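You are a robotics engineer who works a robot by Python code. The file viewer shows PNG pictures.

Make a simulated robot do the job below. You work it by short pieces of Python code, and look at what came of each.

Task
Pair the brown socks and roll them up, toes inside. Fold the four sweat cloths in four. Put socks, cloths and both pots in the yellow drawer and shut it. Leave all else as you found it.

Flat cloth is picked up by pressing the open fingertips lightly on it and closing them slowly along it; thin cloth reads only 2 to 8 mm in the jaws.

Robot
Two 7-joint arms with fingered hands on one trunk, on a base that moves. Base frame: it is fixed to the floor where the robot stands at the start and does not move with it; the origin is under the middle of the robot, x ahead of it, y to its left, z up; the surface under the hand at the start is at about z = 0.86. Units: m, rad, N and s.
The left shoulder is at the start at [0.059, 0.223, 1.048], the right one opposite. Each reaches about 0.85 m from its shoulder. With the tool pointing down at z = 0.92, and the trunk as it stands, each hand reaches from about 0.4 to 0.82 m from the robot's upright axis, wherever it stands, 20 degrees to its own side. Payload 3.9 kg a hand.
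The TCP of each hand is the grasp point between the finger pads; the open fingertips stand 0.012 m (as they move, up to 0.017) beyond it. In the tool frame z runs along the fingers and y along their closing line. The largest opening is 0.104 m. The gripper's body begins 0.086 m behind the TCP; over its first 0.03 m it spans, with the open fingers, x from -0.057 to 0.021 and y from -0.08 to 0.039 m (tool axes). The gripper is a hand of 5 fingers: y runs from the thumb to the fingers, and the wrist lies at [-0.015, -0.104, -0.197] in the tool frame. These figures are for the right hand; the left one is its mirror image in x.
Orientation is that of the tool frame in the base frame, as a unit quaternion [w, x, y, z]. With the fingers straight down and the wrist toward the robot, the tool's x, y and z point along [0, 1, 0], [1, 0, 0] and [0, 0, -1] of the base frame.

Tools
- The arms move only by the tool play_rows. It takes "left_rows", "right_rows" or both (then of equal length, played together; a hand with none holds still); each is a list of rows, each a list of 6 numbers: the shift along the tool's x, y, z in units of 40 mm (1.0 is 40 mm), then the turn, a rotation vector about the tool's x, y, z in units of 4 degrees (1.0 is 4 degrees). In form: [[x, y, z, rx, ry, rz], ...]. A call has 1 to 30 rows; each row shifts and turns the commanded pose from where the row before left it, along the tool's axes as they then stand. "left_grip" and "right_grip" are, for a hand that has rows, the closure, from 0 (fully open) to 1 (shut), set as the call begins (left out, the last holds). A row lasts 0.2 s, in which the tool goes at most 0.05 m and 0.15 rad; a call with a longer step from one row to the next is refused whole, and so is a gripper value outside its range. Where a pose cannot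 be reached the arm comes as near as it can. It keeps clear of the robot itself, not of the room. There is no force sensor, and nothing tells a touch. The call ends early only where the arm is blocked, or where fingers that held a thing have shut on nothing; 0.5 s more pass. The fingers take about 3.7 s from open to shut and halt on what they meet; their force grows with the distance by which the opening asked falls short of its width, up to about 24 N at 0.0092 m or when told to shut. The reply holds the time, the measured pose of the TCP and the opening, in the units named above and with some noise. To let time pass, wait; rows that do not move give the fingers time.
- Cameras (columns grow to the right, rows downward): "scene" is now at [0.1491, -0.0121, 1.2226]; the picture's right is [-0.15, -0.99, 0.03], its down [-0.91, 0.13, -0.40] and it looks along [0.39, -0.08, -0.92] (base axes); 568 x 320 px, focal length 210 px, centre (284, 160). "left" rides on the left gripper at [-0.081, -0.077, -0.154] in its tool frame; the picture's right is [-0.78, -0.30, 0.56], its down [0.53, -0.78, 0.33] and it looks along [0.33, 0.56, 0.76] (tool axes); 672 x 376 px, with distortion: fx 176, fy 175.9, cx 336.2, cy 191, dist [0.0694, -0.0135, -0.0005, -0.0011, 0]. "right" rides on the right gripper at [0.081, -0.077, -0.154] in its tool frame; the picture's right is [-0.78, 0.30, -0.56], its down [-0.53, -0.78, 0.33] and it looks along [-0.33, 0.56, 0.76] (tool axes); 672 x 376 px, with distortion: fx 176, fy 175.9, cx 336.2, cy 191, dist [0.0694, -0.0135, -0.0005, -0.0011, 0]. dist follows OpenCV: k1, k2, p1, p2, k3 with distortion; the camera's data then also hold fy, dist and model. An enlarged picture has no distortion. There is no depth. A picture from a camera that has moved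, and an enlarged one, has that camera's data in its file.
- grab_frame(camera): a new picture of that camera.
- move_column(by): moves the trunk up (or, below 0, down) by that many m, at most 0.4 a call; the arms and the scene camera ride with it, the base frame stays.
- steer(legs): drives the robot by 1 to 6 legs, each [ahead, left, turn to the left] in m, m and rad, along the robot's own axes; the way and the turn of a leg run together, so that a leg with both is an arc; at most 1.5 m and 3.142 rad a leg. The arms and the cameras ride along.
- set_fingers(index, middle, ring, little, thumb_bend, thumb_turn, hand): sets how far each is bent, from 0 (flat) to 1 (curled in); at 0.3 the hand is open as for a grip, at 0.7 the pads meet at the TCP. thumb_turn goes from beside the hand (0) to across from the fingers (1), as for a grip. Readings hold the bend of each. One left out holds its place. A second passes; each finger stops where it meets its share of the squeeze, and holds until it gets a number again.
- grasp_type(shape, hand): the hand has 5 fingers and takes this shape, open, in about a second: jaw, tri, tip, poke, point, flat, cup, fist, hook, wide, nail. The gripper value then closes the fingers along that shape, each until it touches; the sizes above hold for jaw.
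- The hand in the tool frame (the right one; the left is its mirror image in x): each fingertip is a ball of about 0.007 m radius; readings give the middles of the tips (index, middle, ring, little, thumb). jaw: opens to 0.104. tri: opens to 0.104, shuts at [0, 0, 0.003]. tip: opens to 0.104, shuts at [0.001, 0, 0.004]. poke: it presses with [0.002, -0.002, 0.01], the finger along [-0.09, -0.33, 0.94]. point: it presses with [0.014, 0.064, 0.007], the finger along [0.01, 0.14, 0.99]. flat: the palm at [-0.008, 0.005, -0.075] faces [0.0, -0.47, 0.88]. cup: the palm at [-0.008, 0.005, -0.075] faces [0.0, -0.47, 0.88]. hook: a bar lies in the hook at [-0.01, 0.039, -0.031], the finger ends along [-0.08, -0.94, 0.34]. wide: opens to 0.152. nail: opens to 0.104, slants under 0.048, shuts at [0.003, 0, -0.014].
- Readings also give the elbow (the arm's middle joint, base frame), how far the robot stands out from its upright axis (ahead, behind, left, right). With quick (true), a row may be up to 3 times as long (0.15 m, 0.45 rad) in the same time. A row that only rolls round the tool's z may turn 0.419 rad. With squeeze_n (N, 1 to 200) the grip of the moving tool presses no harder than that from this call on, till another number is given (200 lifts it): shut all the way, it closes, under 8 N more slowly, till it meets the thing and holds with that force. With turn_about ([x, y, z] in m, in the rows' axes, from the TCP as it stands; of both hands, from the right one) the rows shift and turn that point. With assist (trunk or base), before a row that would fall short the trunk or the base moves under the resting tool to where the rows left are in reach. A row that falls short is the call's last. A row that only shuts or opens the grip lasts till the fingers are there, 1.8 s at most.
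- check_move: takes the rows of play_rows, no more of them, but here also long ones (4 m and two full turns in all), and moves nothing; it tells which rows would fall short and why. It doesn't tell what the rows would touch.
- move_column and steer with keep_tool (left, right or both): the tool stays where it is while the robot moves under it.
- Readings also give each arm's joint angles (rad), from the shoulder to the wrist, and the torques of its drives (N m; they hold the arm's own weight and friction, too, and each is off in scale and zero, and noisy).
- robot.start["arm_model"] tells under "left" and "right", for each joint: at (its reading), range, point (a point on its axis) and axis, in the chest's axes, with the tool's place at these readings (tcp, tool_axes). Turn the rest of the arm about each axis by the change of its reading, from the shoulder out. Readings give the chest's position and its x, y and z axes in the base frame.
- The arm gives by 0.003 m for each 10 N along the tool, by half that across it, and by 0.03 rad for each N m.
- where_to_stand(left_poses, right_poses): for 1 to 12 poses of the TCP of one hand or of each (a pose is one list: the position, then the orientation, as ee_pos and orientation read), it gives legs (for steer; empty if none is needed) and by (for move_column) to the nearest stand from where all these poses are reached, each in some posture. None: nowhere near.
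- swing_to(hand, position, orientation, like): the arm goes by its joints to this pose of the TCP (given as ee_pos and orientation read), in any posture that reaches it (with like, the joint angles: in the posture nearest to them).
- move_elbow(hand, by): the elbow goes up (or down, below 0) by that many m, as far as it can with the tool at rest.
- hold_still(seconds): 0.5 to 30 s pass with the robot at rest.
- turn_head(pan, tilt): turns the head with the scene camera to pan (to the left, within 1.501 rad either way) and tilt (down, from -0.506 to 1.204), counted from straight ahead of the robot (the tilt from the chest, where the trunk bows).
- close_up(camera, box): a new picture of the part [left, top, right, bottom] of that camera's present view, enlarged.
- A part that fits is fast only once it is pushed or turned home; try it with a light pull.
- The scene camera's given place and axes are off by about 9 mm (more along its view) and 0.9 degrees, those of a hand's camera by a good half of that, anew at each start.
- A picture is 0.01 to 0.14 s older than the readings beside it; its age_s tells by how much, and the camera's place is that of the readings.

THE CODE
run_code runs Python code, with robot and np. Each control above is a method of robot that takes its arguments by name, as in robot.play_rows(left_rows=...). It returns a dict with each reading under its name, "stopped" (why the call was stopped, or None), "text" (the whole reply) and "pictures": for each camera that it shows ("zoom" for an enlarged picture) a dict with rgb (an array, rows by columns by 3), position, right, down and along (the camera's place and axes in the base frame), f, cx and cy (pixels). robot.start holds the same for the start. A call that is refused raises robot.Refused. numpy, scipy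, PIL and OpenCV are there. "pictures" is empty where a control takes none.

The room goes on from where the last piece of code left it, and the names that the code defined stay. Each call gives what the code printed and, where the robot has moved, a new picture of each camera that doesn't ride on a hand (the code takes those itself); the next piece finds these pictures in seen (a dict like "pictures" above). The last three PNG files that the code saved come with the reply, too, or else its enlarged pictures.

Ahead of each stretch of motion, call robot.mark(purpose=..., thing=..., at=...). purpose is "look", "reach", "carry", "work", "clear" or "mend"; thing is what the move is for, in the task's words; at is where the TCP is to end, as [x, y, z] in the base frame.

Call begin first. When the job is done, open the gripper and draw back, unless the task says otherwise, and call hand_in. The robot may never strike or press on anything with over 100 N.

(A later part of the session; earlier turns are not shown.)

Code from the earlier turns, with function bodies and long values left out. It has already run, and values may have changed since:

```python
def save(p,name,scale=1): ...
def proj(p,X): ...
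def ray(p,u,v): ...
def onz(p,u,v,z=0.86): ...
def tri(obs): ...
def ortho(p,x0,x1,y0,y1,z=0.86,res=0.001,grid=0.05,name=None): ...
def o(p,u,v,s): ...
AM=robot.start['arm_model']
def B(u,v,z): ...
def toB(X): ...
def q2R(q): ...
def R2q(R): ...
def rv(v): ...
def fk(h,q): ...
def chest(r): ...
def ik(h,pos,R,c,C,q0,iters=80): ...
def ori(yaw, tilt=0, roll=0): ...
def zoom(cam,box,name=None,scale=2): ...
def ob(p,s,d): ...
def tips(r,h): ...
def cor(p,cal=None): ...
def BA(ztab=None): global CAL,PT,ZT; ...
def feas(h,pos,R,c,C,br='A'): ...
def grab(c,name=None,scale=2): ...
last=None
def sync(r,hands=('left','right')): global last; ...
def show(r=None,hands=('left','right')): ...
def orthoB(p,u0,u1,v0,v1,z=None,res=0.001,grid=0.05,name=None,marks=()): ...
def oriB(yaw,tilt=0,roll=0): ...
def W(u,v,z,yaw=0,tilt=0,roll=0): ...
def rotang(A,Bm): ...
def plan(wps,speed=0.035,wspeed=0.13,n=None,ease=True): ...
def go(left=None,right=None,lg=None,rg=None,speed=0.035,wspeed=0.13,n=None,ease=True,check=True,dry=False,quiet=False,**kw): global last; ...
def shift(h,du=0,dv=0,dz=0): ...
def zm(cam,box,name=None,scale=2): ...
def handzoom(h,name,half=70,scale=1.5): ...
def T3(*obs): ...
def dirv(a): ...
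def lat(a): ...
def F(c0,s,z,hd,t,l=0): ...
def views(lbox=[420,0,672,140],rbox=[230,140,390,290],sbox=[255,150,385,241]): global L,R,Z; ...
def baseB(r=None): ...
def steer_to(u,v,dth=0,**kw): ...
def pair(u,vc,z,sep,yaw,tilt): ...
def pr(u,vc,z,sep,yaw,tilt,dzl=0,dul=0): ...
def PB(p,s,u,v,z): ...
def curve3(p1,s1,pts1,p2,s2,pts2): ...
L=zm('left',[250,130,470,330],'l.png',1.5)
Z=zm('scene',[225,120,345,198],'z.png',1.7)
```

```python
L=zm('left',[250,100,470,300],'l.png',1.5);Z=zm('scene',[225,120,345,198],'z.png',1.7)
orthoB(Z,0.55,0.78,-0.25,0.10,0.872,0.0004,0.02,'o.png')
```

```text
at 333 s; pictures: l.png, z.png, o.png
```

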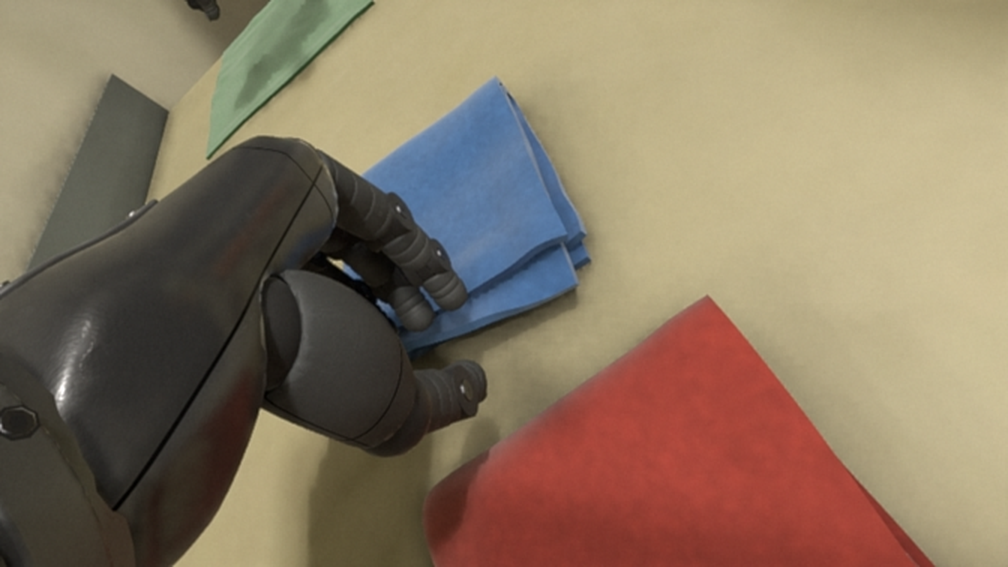

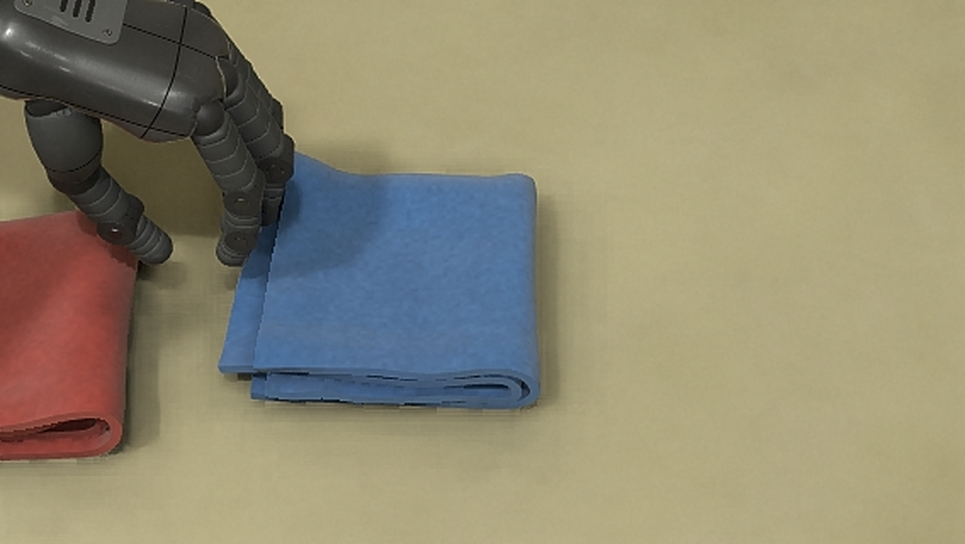

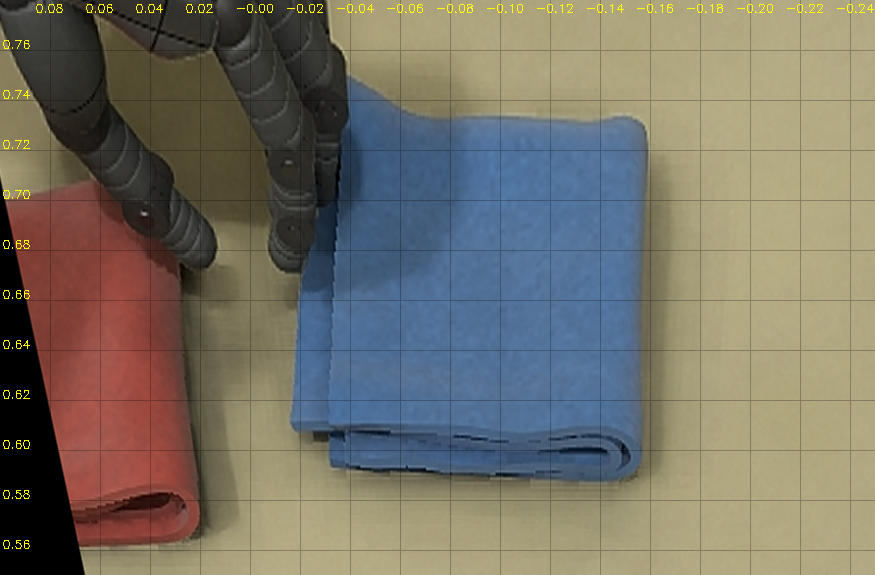

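```python
robot.mark(purpose='reach',thing='blue packet and green sweat cloth',at=B(0.755,-0.46,0.871).tolist())
go(left=[W(0.654,-0.04,0.917,-80,4),W(0.652,-0.088,0.902,-66,1),W(0.652,-0.092,0.8825,-62,1)],
   right=[W(0.748,-0.47,0.915,8,3),W(0.755,-0.46,0.888,8,1),W(0.755,-0.46,0.8705,8,0.7)],lg=0.5,speed=0.02)
Z=zm('scene',[230,100,470,235],'z.png',1.7); R=grab('right','r.png',1.5)
```

```text
t 335.0 stopped None base [0.1386, -0.0732, 0.381] chest [0.1224, -0.0807, 1.1798] pitch 2.0
left uvz [ 0.6519 -0.093   0.8847] err mm [-0.1 -1.   2.2] rot err [-0.1 -0.   0.1] gap 0.0515 bend [0.5, 0.5, 0.5, 0.5, 0.51, 1.0]
   tipz [0.8813 0.8816 0.8842 0.8966 0.8818] q [1.436, 0.489, -1.613, 1.395, 1.583, -0.771, -0.229] tau [14.28, -0.26, 4.58, 1.95, 0.15, 0.57, -0.01] elbow [0.42 0.24 1.13]
right uvz [ 0.7537 -0.4574  0.8728] err mm [-1.3  2.6  2.3] rot err [-0.4  0.5 -0.2] gap 0.0956 bend [0.31, 0.3, 0.3, 0.31, 0.35, 0.97]
   tipz [0.8708 0.8703 0.8736 0.8932 0.8711] q [1.656, 0.737, -2.075, 1.1, 1.656, -0.52, 0.279] tau [15.72, -1.07, 5.31, -1.07, 0.06, 0.28, -0.09] elbow [ 0.37 -0.55  1.18]
at 336 s; pictures: scene, z.png, r.png
```

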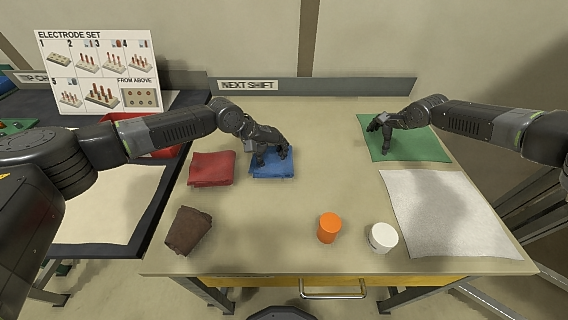

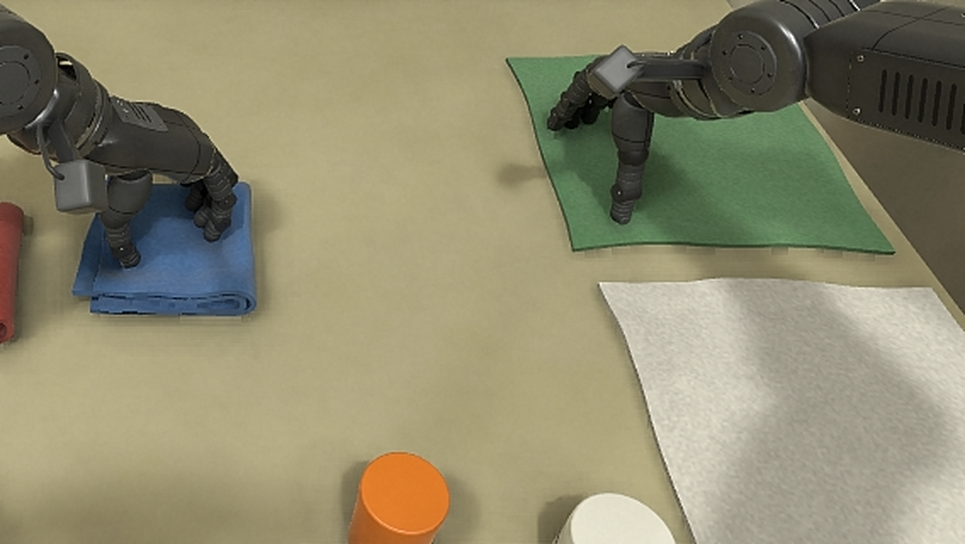

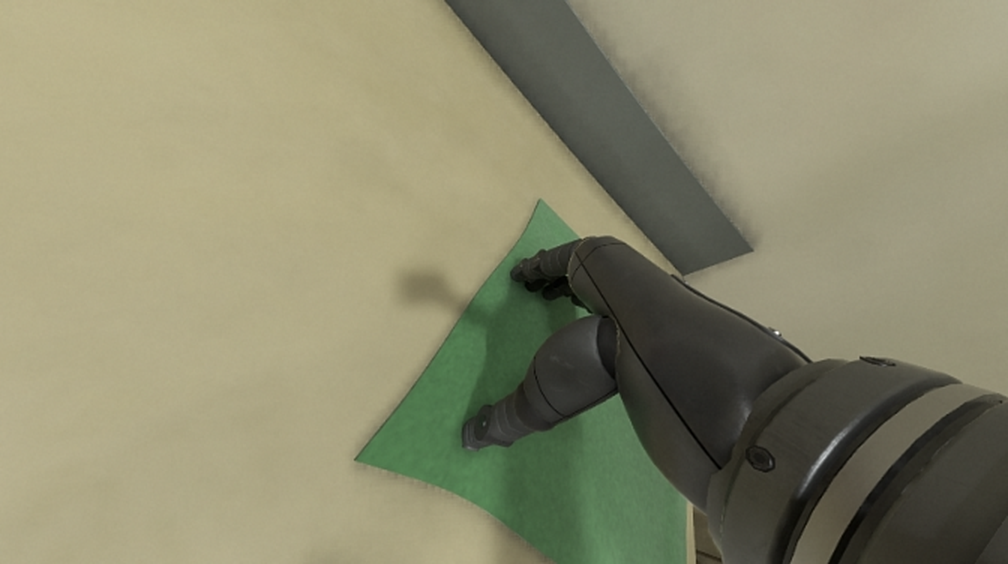

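```python
robot.mark(purpose='work',thing='green sweat cloth drawn to the free middle, blue packet slid out of its way',at=B(0.745,-0.27,0.871).tolist())
go(left=[W(0.475,-0.078,0.8825,-61,1)],right=[W(0.748,-0.28,0.8705,8,0.7)],speed=0.025)
Z=zm('scene',[230,100,470,235],'z.png',1.7); ps=grab('scene');o=orthoB(ps,0.33,1.0,-0.75,0.25,0.865,0.001,0.05,'o.png')
```

```text
t 338.4 stopped None base [0.1386, -0.0733, 0.381] chest [0.122, -0.08, 1.1794] pitch 2.0
left uvz [ 0.476  -0.0783  0.8843] err mm [ 1.  -0.3  1.8] rot err [-0.1  0.2  0.1] gap 0.0522 bend [0.5, 0.5, 0.5, 0.5, 0.51, 1.0]
   tipz [0.8809 0.8812 0.884  0.8964 0.88  ] q [1.408, 0.771, -1.693, 2.147, 1.014, -0.817, 0.475] tau [10.21, 0.9, 3.89, 3.11, 0.0, 0.26, 0.0] elbow [0.37 0.32 1.13]
right uvz [ 0.7457 -0.2766  0.8733] err mm [-2.3  3.4  2.8] rot err [-0.3  0.3 -0.2] gap 0.0922 bend [0.31, 0.3, 0.3, 0.31, 0.38, 0.97]
   tipz [0.8713 0.8711 0.8741 0.8937 0.8703] q [1.703, 0.456, -2.122, 1.262, 1.227, -0.625, 0.983] tau [17.28, -0.15, 5.8, -0.92, -0.09, 0.43, -0.08] elbow [ 0.42 -0.47  1.2 ]
at 339 s; pictures: scene, z.png, o.png
```

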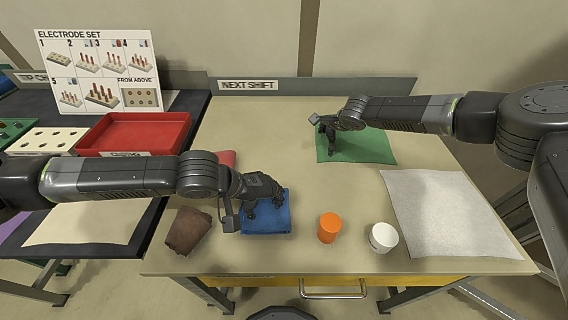

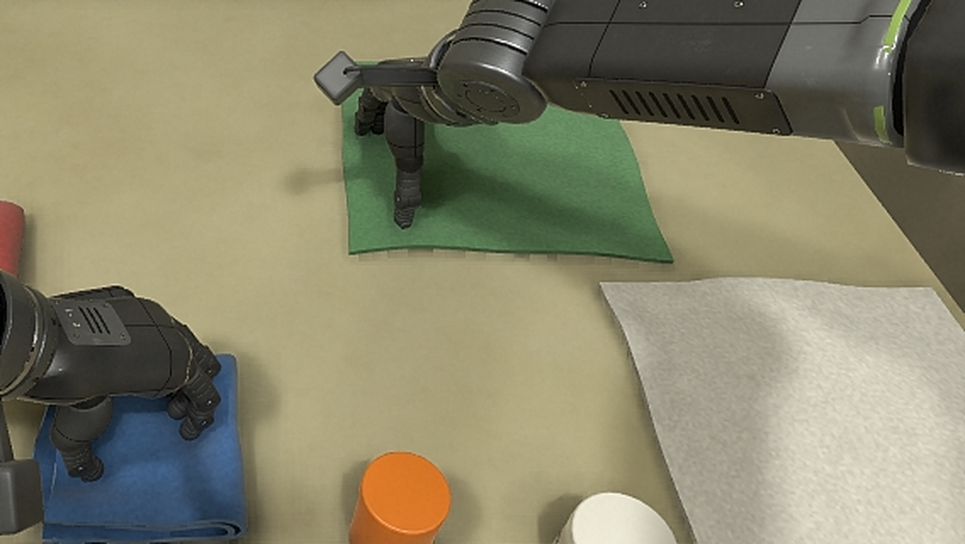

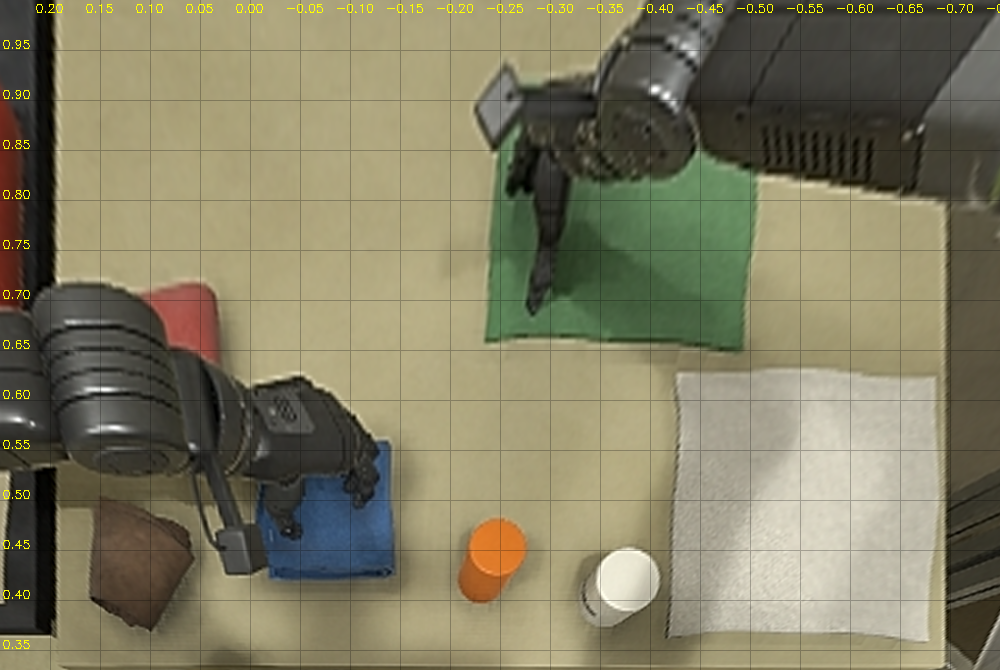

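```python
go(left=[W(0.48,-0.07,0.915,-58,3),W(0.58,0.08,0.96,-35,6),W(0.74,0.15,0.96,-14,5)],right=[W(0.744,-0.245,0.8705,8,0.7),W(0.728,-0.15,0.8705,8.5,0.7),W(0.678,-0.058,0.8705,9,0.7)],dry=True)
c,C=chest(last)
for h,w in [('right',W(0.678,-0.058,0.872,9,0)),('right',W(0.83,-0.245,0.872,14,-2)),('left',W(0.83,-0.035,0.872,-14,-2)),('right',W(0.83,-0.385,0.872,14,-2)),('left',W(0.83,-0.175,0.872,-14,-2))]:
    q,e,pts=ik(h,w[0],w[1],c,C,np.array(last[h+'_joint angles']),80)
    print(h,round(e,4),q.round(2),toB(np.array(pts)).round(2)[3].tolist())
print(AM['right']['range'])
```

```text
CHECK 14 rows: every row is in reach
right 0.0 [ 1.67  0.02 -2.05  1.25  1.1  -0.89  1.39] [0.45, -0.33, 1.19]
right 0.0003 [ 1.46 -0.02 -1.82  0.18  1.84 -0.77 -0.07] [0.44, -0.32, 1.13]
left 0.0022 [ 1.43 -0.09 -1.48  0.13  1.45 -0.8  -0.02] [0.44, 0.05, 1.12]
right 0.002 [ 1.45  0.18 -1.73  0.13  1.98 -0.81 -0.42] [0.44, -0.38, 1.12]
left 0.0461 [ 1.42 -0.21 -1.7   0.31  1.36 -0.79  0.41] [0.42, -0.02, 1.12]
[[-1.15192, 2.96706], [-0.40143, 2.56563], [-2.56563, 2.56563], [0.03491, 2.51327], [-2.86234, 2.86234], [-2.00713, 2.00713], [-3.00197, 3.00197]]
at 341 s; pictures: scene
```

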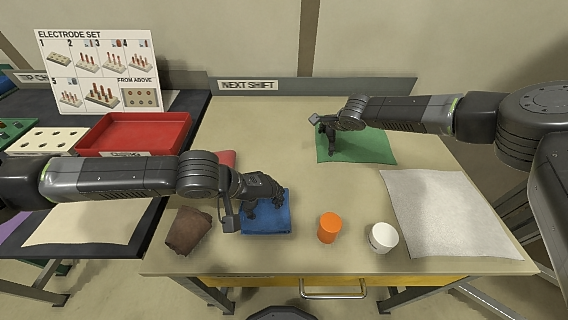

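```python
robot.mark(purpose='work',thing='green sweat cloth drawn to the free middle',at=B(0.672,-0.058,0.871).tolist())
go(left=[W(0.48,-0.07,0.915,-58,3),W(0.58,0.08,0.96,-35,6),W(0.72,0.14,0.96,-14,5)],right=[W(0.744,-0.245,0.8705,8,0.7),W(0.728,-0.15,0.8705,8.8,0.7),W(0.672,-0.058,0.8705,9.5,0.7)],lg=0.6,speed=0.028)
ps=grab('scene');o=orthoB(ps,0.33,1.0,-0.75,0.25,0.865,0.001,0.05,'o.png'); Z=zm('scene',[200,260,380,320],'z.png',1.5); L=grab('left','l.png',1.5)
print([l for l in robot.start['text'].split('\n') if 'stands' in l])
```

```text
STOPPED stopped in row 4 (left hand): the held thing left the tool; the commanded pose is now the measured one
t 342.8 stopped stopped in row 4 (left hand): the held thing left the tool; the commanded pose is now the measured one base [0.1386, -0.0732, 0.381] chest [0.1223, -0.0793, 1.1789] pitch 2.0
left uvz [ 0.4937 -0.0458  0.9322] err mm [-226.3 -185.8  -27.8] rot err [ 1.3 -3.  38.6] gap 0.0403 bend [0.54, 0.54, 0.54, 0.54, 0.54, 1.0]
   tipz [0.9299 0.9299 0.9348 0.9466 0.9281] q [1.491, 0.892, -1.635, 2.211, 1.063, -0.855, 0.56] tau [11.59, 0.43, 5.43, 1.46, -0.75, 0.77, 0.05] elbow [0.34 0.34 1.15]
right uvz [ 0.7378 -0.215   0.8737] err mm [  65.8 -157.     3.2] rot err [-0.3  0.4  1.3] gap 0.0946 bend [0.31, 0.3, 0.3, 0.31, 0.36, 0.97]
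   tipz [0.8716 0.8705 0.8744 0.894  0.8712] q [1.703, 0.339, -2.112, 1.265, 1.171, -0.688, 1.122] tau [18.87, 0.44, 6.11, -1.62, -0.29, 0.26, -0.09] elbow [ 0.43 -0.44  1.2 ]
Traceback (most recent call last):
  File "code105", line 2, in <module>
    go(left=[W(0.48,-0.07,0.915,-58,3),W(0.58,0.08,0.96,-35,6),W(0.72,0.14,0.96,-14,5)],right=[W(0.744,-0.245,0.8705,8,0.7),W(0.728,-0.15,0.8705,8.8,0.7),W(0.672,-0.058,0.8705,9.5,0.7)],lg=0.6,speed=0.028)
    ~~^^^^^^^^^^^^^^^^^^^^^^^^^^^^^^^^^^^^^^^^^^^^^^^^^^^^^^^^^^^^^^^^^^^^^^^^^^^^^^^^^^^^^^^^^^^^^^^^^^^^^^^^^^^^^^^^^^^^^^^^^^^^^^^^^^^^^^^^^^^^^^^^^^^^^^^^^^^^^^^^^^^^^^^^^^^^^^^^^^^^^^^^^^^^^^^^^^^^^^^
  File "code14", line 52, in go
    print('STOPPED',r['stopped']); show(r,list(rows)); sync(r,list(rows)); raise RuntimeError('stopped')
                                                                           ^^^^^^^^^^^^^^^^^^^^^^^^^^^^^
RuntimeError: stopped
at 343 s; pictures: scene
```

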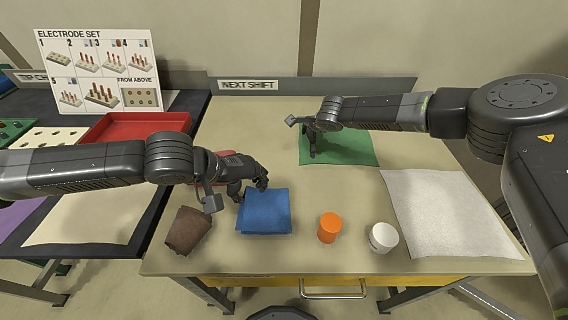

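```python
go(left=[W(0.58,0.08,0.96,-35,6),W(0.72,0.14,0.96,-14,5)],right=[W(0.724,-0.145,0.8705,8.8,0.7),W(0.672,-0.058,0.8705,9.5,0.7)],speed=0.033)
ps=grab('scene');o=orthoB(ps,0.33,1.0,-0.75,0.25,0.865,0.001,0.05,'o.png'); Z=zm('scene',[200,260,380,320],'z.png',1.5); L=grab('left','l.png',1.5)
print([l for l in robot.start['text'].split('\n') if 'stands' in l])
```

```text
t 348.6 stopped None base [0.1386, -0.0733, 0.381] chest [0.1218, -0.0782, 1.1795] pitch 2.0
left uvz [0.7198 0.1387 0.9604] err mm [-0.2 -1.3  0.4] rot err [-0.1  0.3  0.1] gap 0.0403 bend [0.54, 0.54, 0.54, 0.54, 0.54, 1.0]
   tipz [0.9587 0.9589 0.9639 0.9758 0.9556] q [1.557, 0.881, -1.587, 1.503, 1.197, -0.848, 0.518] tau [15.23, 0.23, 5.45, 1.11, -0.56, 0.74, 0.04] elbow [0.35 0.34 1.17]
right uvz [ 0.6726 -0.0574  0.8729] err mm [0.6 0.6 2.4] rot err [-0.2 -0.2  0. ] gap 0.0921 bend [0.3, 0.3, 0.3, 0.31, 0.38, 0.97]
   tipz [0.8707 0.8697 0.8738 0.8936 0.8702] q [1.644, 0.058, -1.991, 1.306, 1.009, -0.939, 1.403] tau [16.04, -0.26, 5.24, -0.43, -0.11, 0.16, -0.06] elbow [ 0.45 -0.35  1.18]
['stands out: [0.62, 0.42, 0.5, 0.57]']
at 350 s; pictures: scene, o.png, z.png, l.png
```

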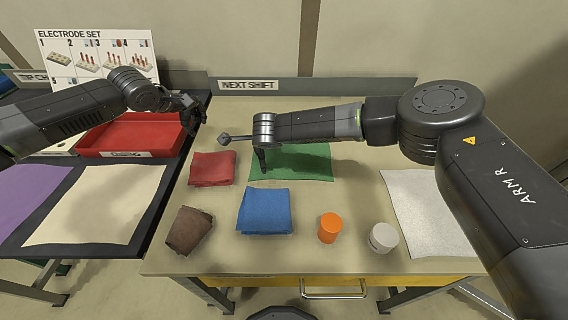

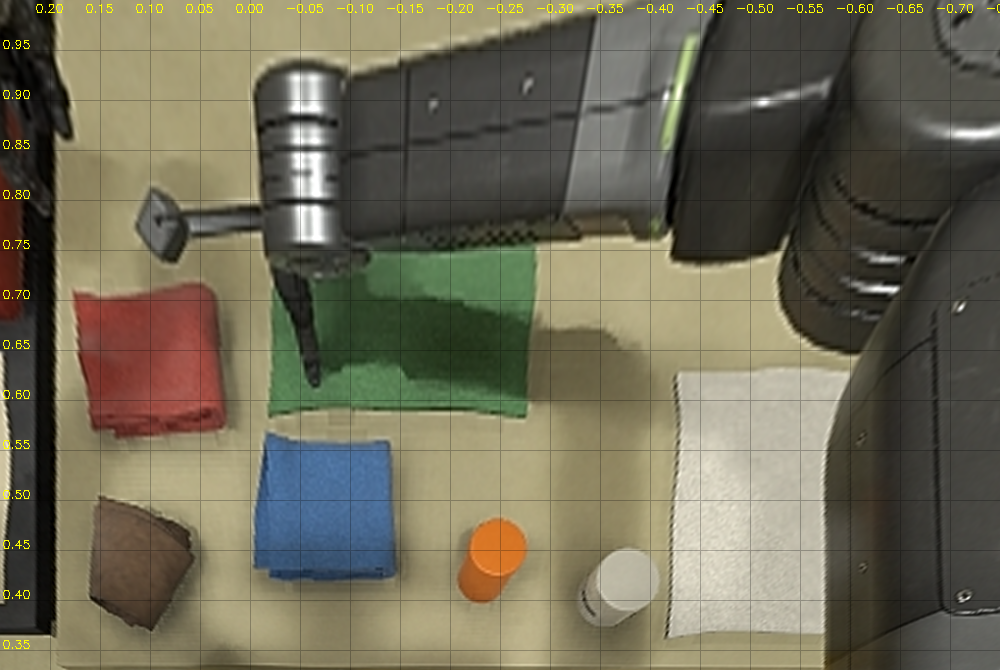

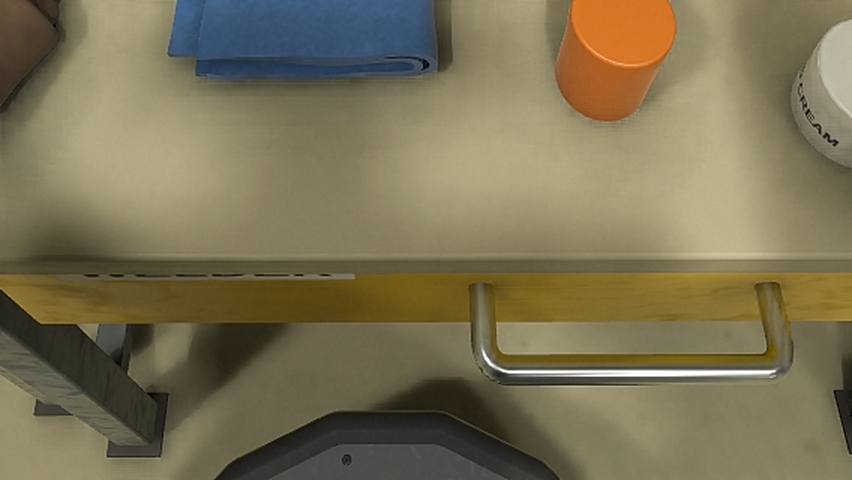

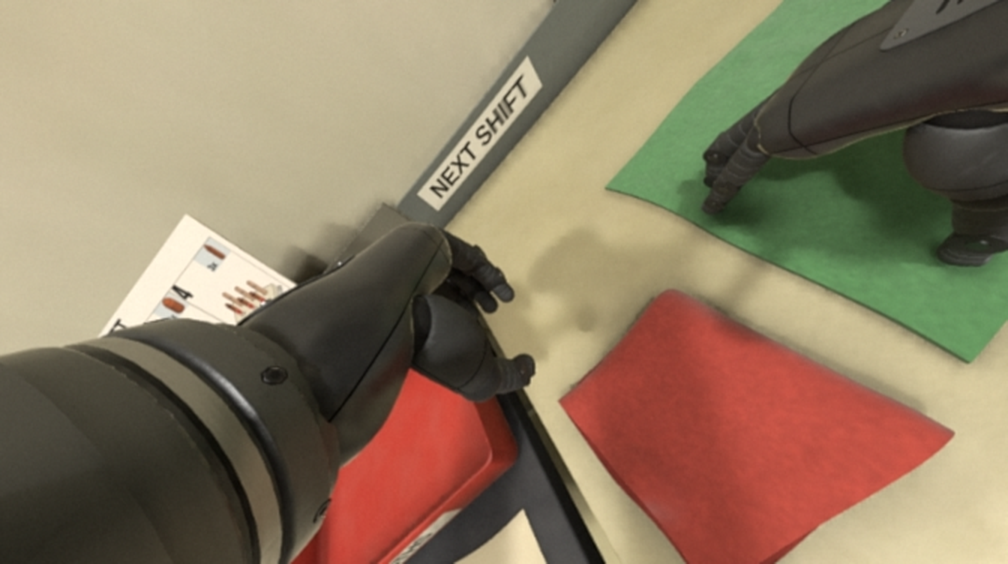

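```python
robot.mark(purpose='reach',thing='green sweat cloth, far corners',at=B(0.83,-0.26,0.872).tolist())
go(right=W(0.677,-0.066,0.897,10,1),n=2,ease=False,quiet=True)
go(left=[W(0.745,0.075,0.95,-14,4),W(0.775,-0.052,0.92,-14,1)],right=[W(0.73,-0.17,0.925,12,2),W(0.775,-0.26,0.92,14,1)],rg=0.6,speed=0.03,quiet=True)
r=steer_to(0.15,-0.125); show()
ps=grab('scene');o=orthoB(ps,0.33,1.0,-0.55,0.25,0.865,0.0008,0.05,'o.png'); L=grab('left','l.png',1.5); R=grab('right','r.png',1.5)
```

```text
base (array([ 0.15065253, -0.12628403]), np.float64(-0.0034630939427411356)) None
t 356.5 stopped None base [0.1872, -0.06, 0.384] chest [0.1712, -0.065, 1.1797] pitch 2.1
left uvz [ 0.8245 -0.0567  0.9204] err mm [0. 0. 0.] rot err [0. 0. 0.] gap 0.0404 bend [0.54, 0.54, 0.54, 0.54, 0.54, 1.0]
   tipz [0.9168 0.917  0.9219 0.9336 0.9175] q [1.508, 0.309, -1.593, 1.066, 1.112, -0.92, 0.675] tau [18.54, 0.78, 4.57, 1.48, -0.87, 0.65, 0.03] elbow [0.49 0.18 1.15]
right uvz [ 0.8242 -0.2643  0.9203] err mm [0. 0. 0.] rot err [0. 0. 0.] gap 0.0411 bend [0.54, 0.54, 0.54, 0.54, 0.55, 1.0]
   tipz [0.9166 0.9173 0.9202 0.9336 0.9166] q [1.686, 0.419, -1.948, 1.121, 1.403, -0.71, 0.628] tau [20.46, 0.33, 6.1, -1.12, -0.38, 0.57, -0.01] elbow [ 0.48 -0.47  1.2 ]
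at 357 s; pictures: scene, o.png, l.png, r.png
```

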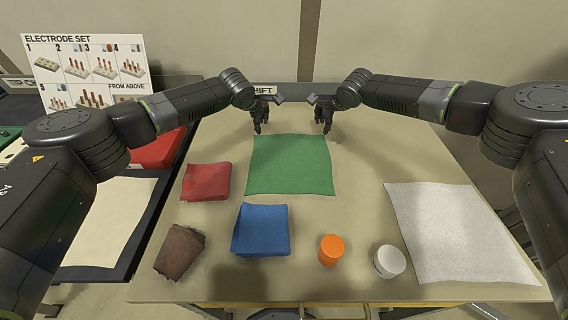

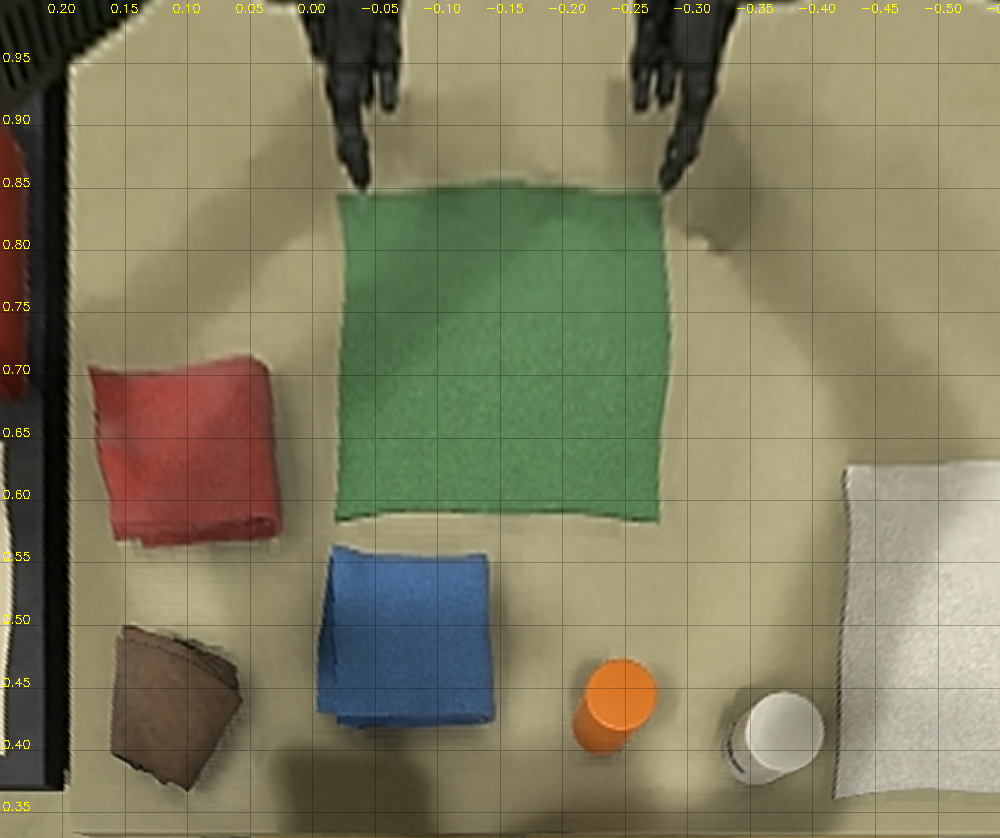

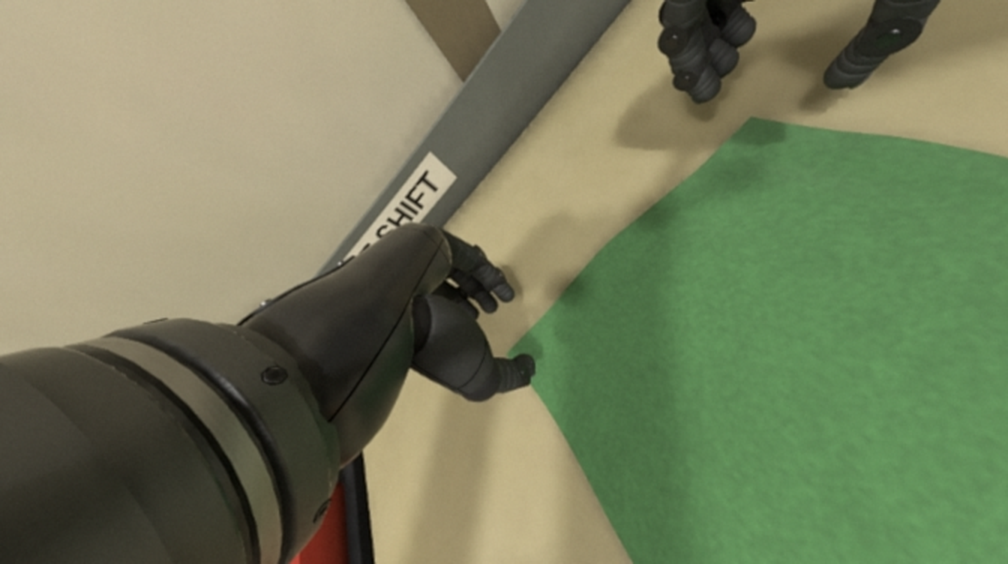

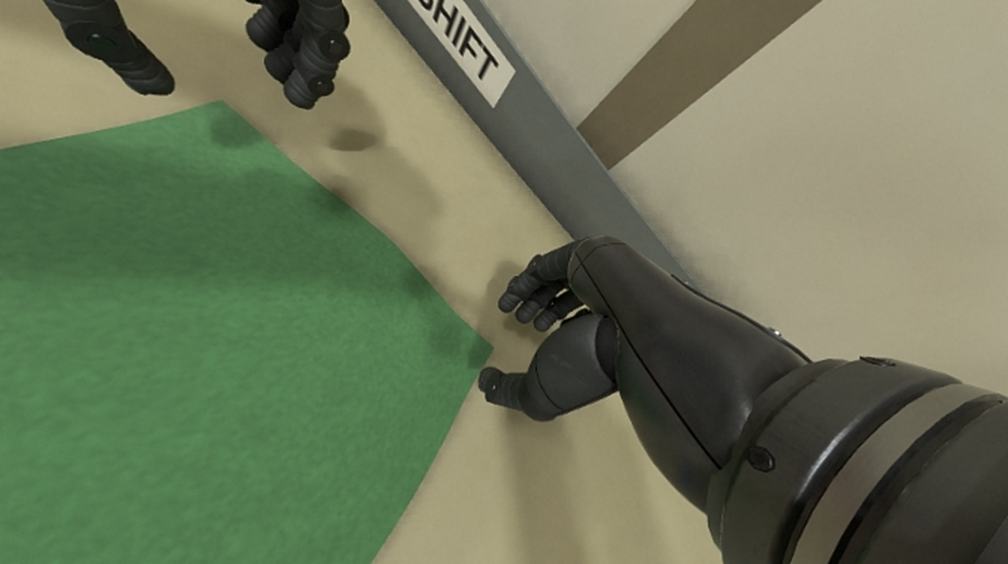

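```python
print('far left',T3((L,1.5,509,350),(R,1.5,222,100)),PB(L,1.5,509,350,0.865),PB(R,1.5,222,100,0.865))
print('far right',T3((L,1.5,751,117),(R,1.5,494,348)),PB(L,1.5,751,117,0.865),PB(R,1.5,494,348,0.865))
print('edge',PB(L,1.5,545,315,0.865),PB(L,1.5,610,240,0.865),PB(R,1.5,455,315,0.865),PB(R,1.5,395,240,0.865))
print('sides',PB(L,1.5,545,400,0.865),PB(R,1.5,465,405,0.865))
Z=zm('scene',[230,120,350,205],'z.png',1.7)
orthoB(Z,0.55,0.88,-0.32,0.02,0.865,0.0004,0.02,'o.png')
```

```text
far left (array([ 0.8358, -0.0303,  0.8774]), [0.0005, 0.0005]) [ 0.8432 -0.0251  0.865 ] [ 0.8419 -0.0195  0.865 ]
far right (array([ 0.8457, -0.2824,  0.8641]), [0.0008, 0.0008]) [ 0.8461 -0.2819  0.865 ] [ 0.8443 -0.2819  0.865 ]
edge [ 0.8436 -0.0729  0.865 ] [ 0.8529 -0.1583  0.865 ] [ 0.8415 -0.2348  0.865 ] [ 0.8546 -0.155   0.865 ]
sides [ 0.7887 -0.0291  0.865 ] [ 0.791  -0.2867  0.865 ]
at 357 s; pictures: z.png, o.png
```

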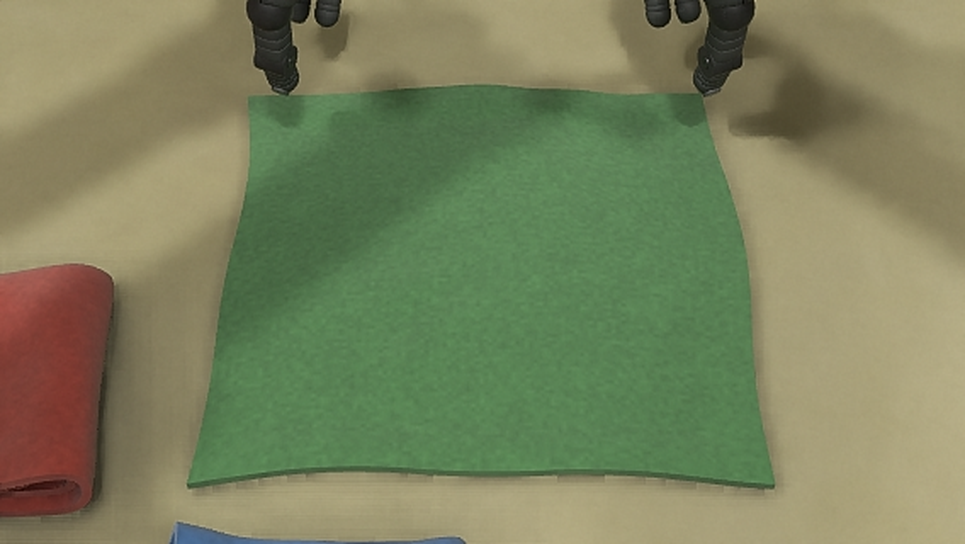

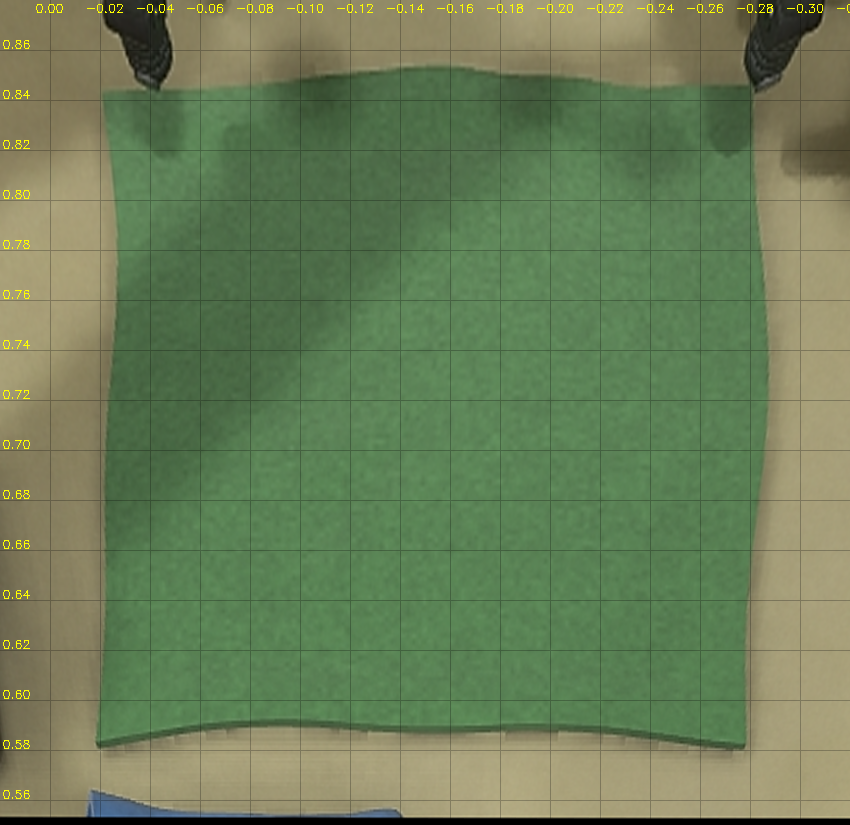

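```python
go(left=[W(0.8275,-0.0505,0.89,-14,-1),W(0.828,-0.0495,0.8705,-14,-1.5)],right=[W(0.8285,-0.256,0.89,14,-1),W(0.829,-0.2545,0.8705,14,-1.5)],speed=0.016)
L=zm('left',[280,160,420,290],'l.png',1.5);R=zm('right',[252,160,392,290],'r.png',1.5)
print(toB(tips(last,'left')).round(4),toB(tips(last,'right')).round(4))
```

```text
t 358.2 stopped None base [0.187, -0.0601, 0.384] chest [0.1696, -0.0656, 1.1798] pitch 2.0
left uvz [ 0.828  -0.0496  0.8724] err mm [ 0.  -0.1  1.9] rot err [-0.3  0.  -0.1] gap 0.0408 bend [0.54, 0.54, 0.54, 0.54, 0.53, 1.0]
   tipz [0.8677 0.8678 0.8727 0.8842 0.8707] q [1.428, 0.26, -1.585, 0.929, 1.133, -0.867, 0.585] tau [15.93, 0.03, 3.76, 0.74, -0.51, 0.45, -0.06] elbow [0.49 0.16 1.12]
right uvz [ 0.8287 -0.2544  0.8732] err mm [-0.3  0.1  2.7] rot err [-0.3 -0.1  0.1] gap 0.0415 bend [0.54, 0.54, 0.54, 0.54, 0.54, 1.0]
   tipz [0.8684 0.8691 0.8721 0.8853 0.8713] q [1.58, 0.337, -1.923, 0.969, 1.429, -0.691, 0.553] tau [18.0, -0.88, 5.4, -0.9, -0.06, 0.35, -0.05] elbow [ 0.48 -0.44  1.16]
[[ 0.8534 -0.0626  0.8677]
 [ 0.8574 -0.0458  0.8678]
 [ 0.8614 -0.0293  0.8727]
 [ 0.8686 -0.0151  0.8842]
 [ 0.8007 -0.0427  0.8707]] [[ 0.8539 -0.2411  0.8684]
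 [ 0.8589 -0.2594  0.8691]
 [ 0.8622 -0.2738  0.8721]
 [ 0.8684 -0.2881  0.8853]
 [ 0.8006 -0.2629  0.8713]]
at 358 s; pictures: scene, l.png, r.png
```

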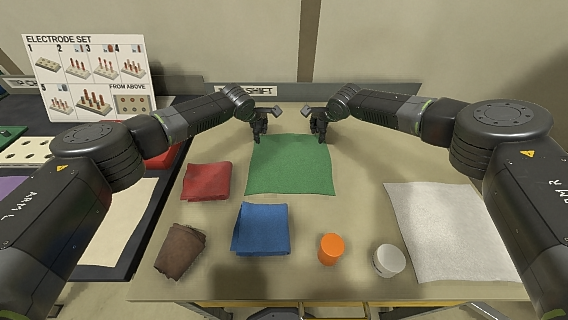

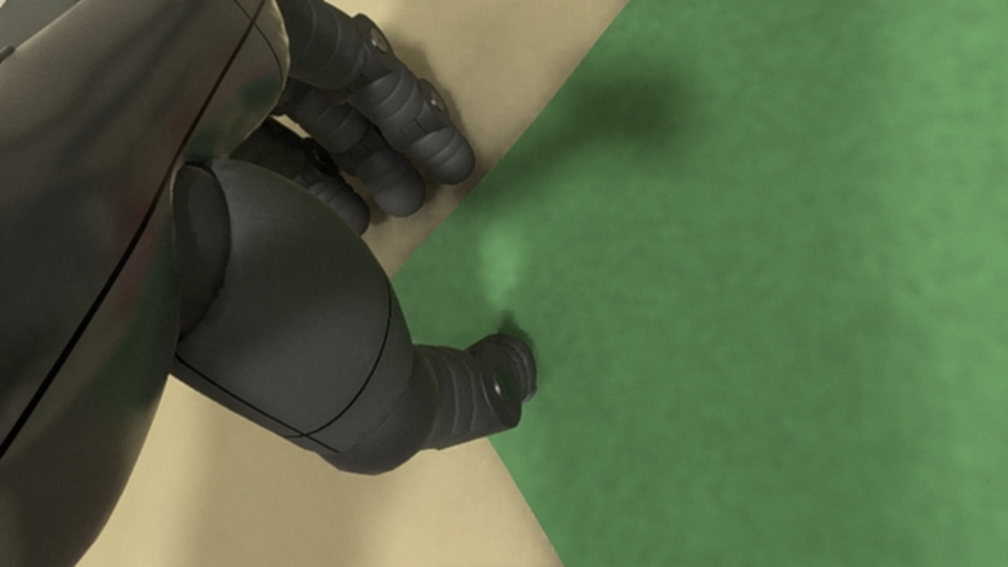

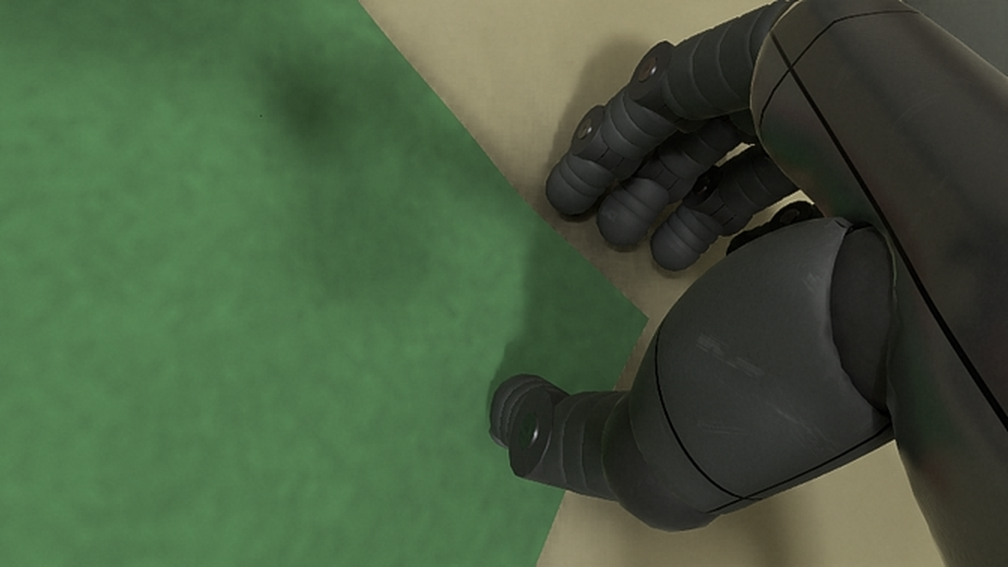

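```python
robot.mark(purpose='work',thing='green sweat cloth, first fold',at=B(0.625,-0.254,0.895).tolist())
go(left=W(0.819,-0.0475,0.8705,-14,-1.5),right=W(0.820,-0.2565,0.8705,14,-1.5),lg=1.0,rg=1.0,n=7,ease=False,squeeze_n=12,quiet=True)
go(left=[W(0.812,-0.048,0.895,-14,0),W(0.788,-0.048,0.935,-14,5)],right=[W(0.813,-0.256,0.895,14,0),W(0.789,-0.256,0.935,14,5)],speed=0.025)
L=zm('left',[280,100,520,290],'l.png',1.5);R=zm('right',[152,100,392,290],'r.png',1.5);Z=zm('scene',[215,100,365,205],'z.png',1.7)
```

```text
t 361.7 stopped None base [0.187, -0.0601, 0.384] chest [0.1702, -0.0652, 1.1793] pitch 2.0
left uvz [ 0.7874 -0.0474  0.9355] err mm [-0.6  0.6  0.5] rot err [ 0.2 -0.1  0.3] gap 0.0 bend [0.69, 0.7, 0.72, 0.72, 0.69, 1.0]
   tipz [0.9319 0.9312 0.9352 0.9476 0.9313] q [1.518, 0.461, -1.599, 1.37, 0.972, -0.946, 0.866] tau [17.4, 1.05, 5.65, 0.73, -0.87, 0.7, -0.04] elbow [0.47 0.22 1.15]
right uvz [ 0.789  -0.256   0.9354] err mm [-0.   0.   0.4] rot err [0.1 0.2 0.3] gap 0.0 bend [0.67, 0.7, 0.72, 0.72, 0.7, 1.0]
   tipz [0.9307 0.9308 0.9354 0.9478 0.9303] q [1.747, 0.524, -1.974, 1.396, 1.166, -0.707, 0.92] tau [18.77, -0.62, 7.36, -1.37, -0.38, 0.41, -0.11] elbow [ 0.46 -0.5   1.21]
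at 362 s; pictures: scene, l.png, r.png, z.png
```

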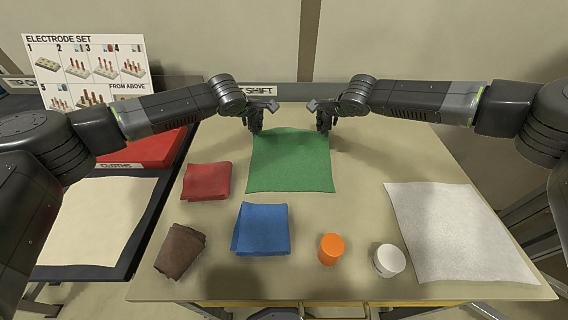

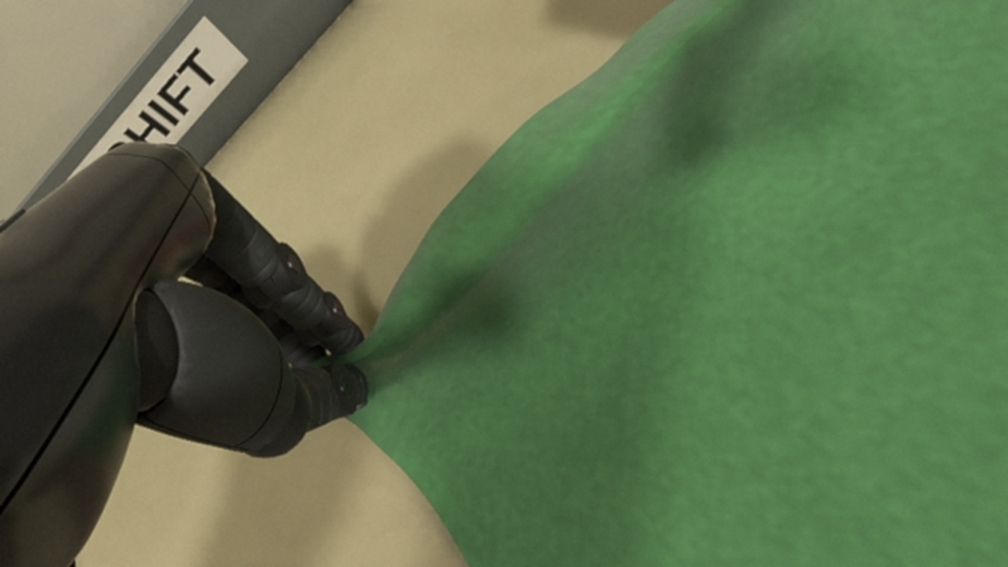

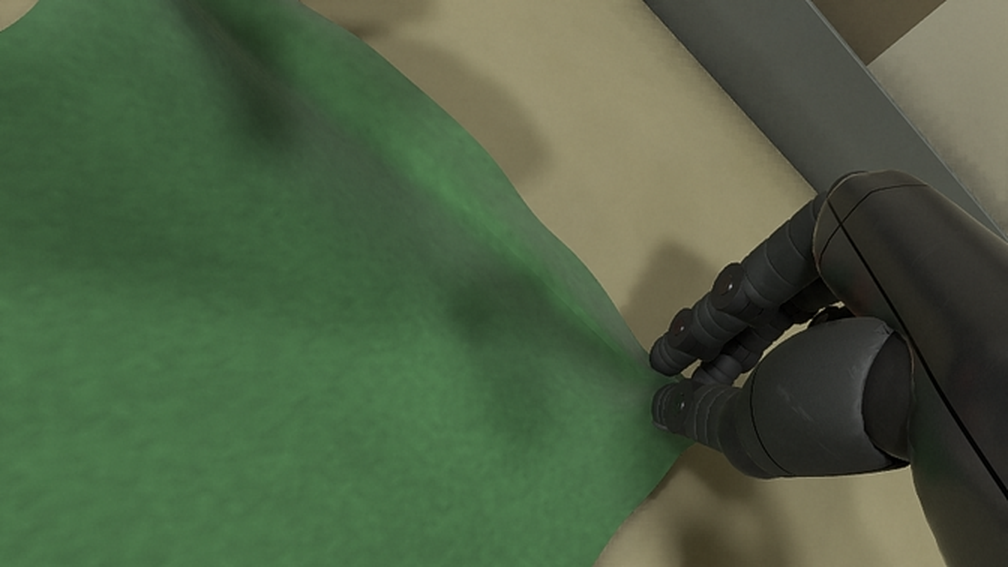

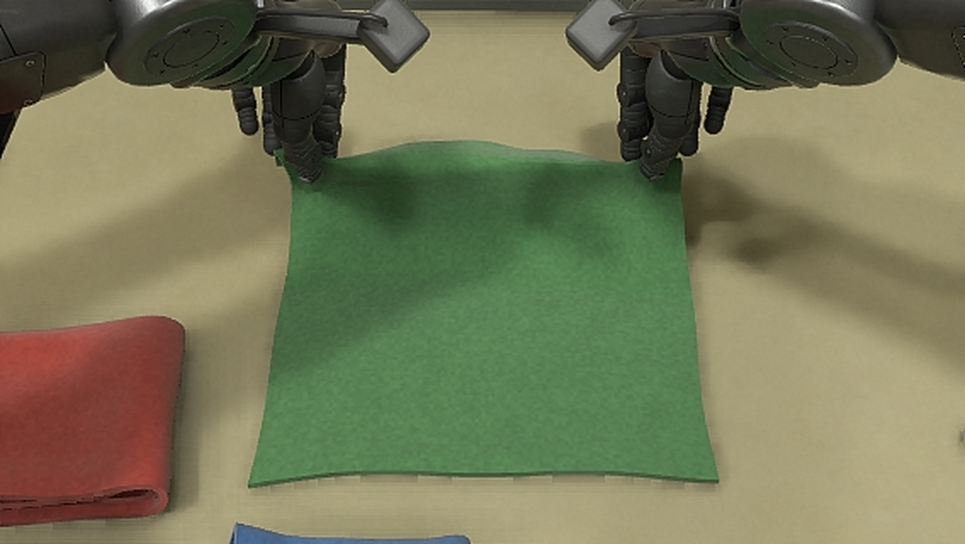

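```python
print(PB(Z,1.7,249,485,0.865),PB(Z,1.7,718,480,0.865))
arc=[(0.755,0.958,10),(0.715,0.965,16),(0.675,0.948,22),(0.645,0.915,28)]
go(left=[W(u,-0.0475+0.0005*i,z,-14,t) for i,(u,z,t) in enumerate(arc)],right=[W(u+0.0005,-0.2555+0.0005*i,z,14,t) for i,(u,z,t) in enumerate(arc)],speed=0.025)
L=zm('left',[280,100,560,330],'l.png',1.5);R=zm('right',[112,100,392,330],'r.png',1.5);Z=zm('scene',[215,125,365,215],'z.png',1.7)
```

```text
[ 0.5882 -0.0211  0.865 ] [ 0.5911 -0.2793  0.865 ]
t 364.5 stopped None base [0.187, -0.0601, 0.384] chest [0.1687, -0.0659, 1.1797] pitch 2.0
left uvz [ 0.6442 -0.0454  0.9156] err mm [-0.8  0.6  0.6] rot err [ 0.1 -0.1  0.1] gap 0.0 bend [0.68, 0.7, 0.72, 0.72, 0.69, 1.0]
   tipz [0.914  0.9132 0.9152 0.9266 0.9073] q [1.241, 0.756, -1.648, 2.143, 0.019, -1.168, 1.522] tau [12.36, 1.26, 5.26, 3.46, -1.66, 0.0, -0.07] elbow [0.41 0.31 1.09]
right uvz [ 0.6462 -0.2542  0.9151] err mm [ 0.7 -0.2  0.1] rot err [0.  0.2 0.1] gap 0.0 bend [0.66, 0.7, 0.72, 0.72, 0.7, 1.0]
   tipz [0.9134 0.9132 0.9146 0.9268 0.9077] q [1.492, 0.869, -1.943, 2.162, -0.012, -1.028, 1.714] tau [12.73, 0.1, 6.84, 1.46, -0.79, -0.22, -0.08] elbow [ 0.39 -0.59  1.15]
at 365 s; pictures: scene, l.png, r.png, z.png
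```

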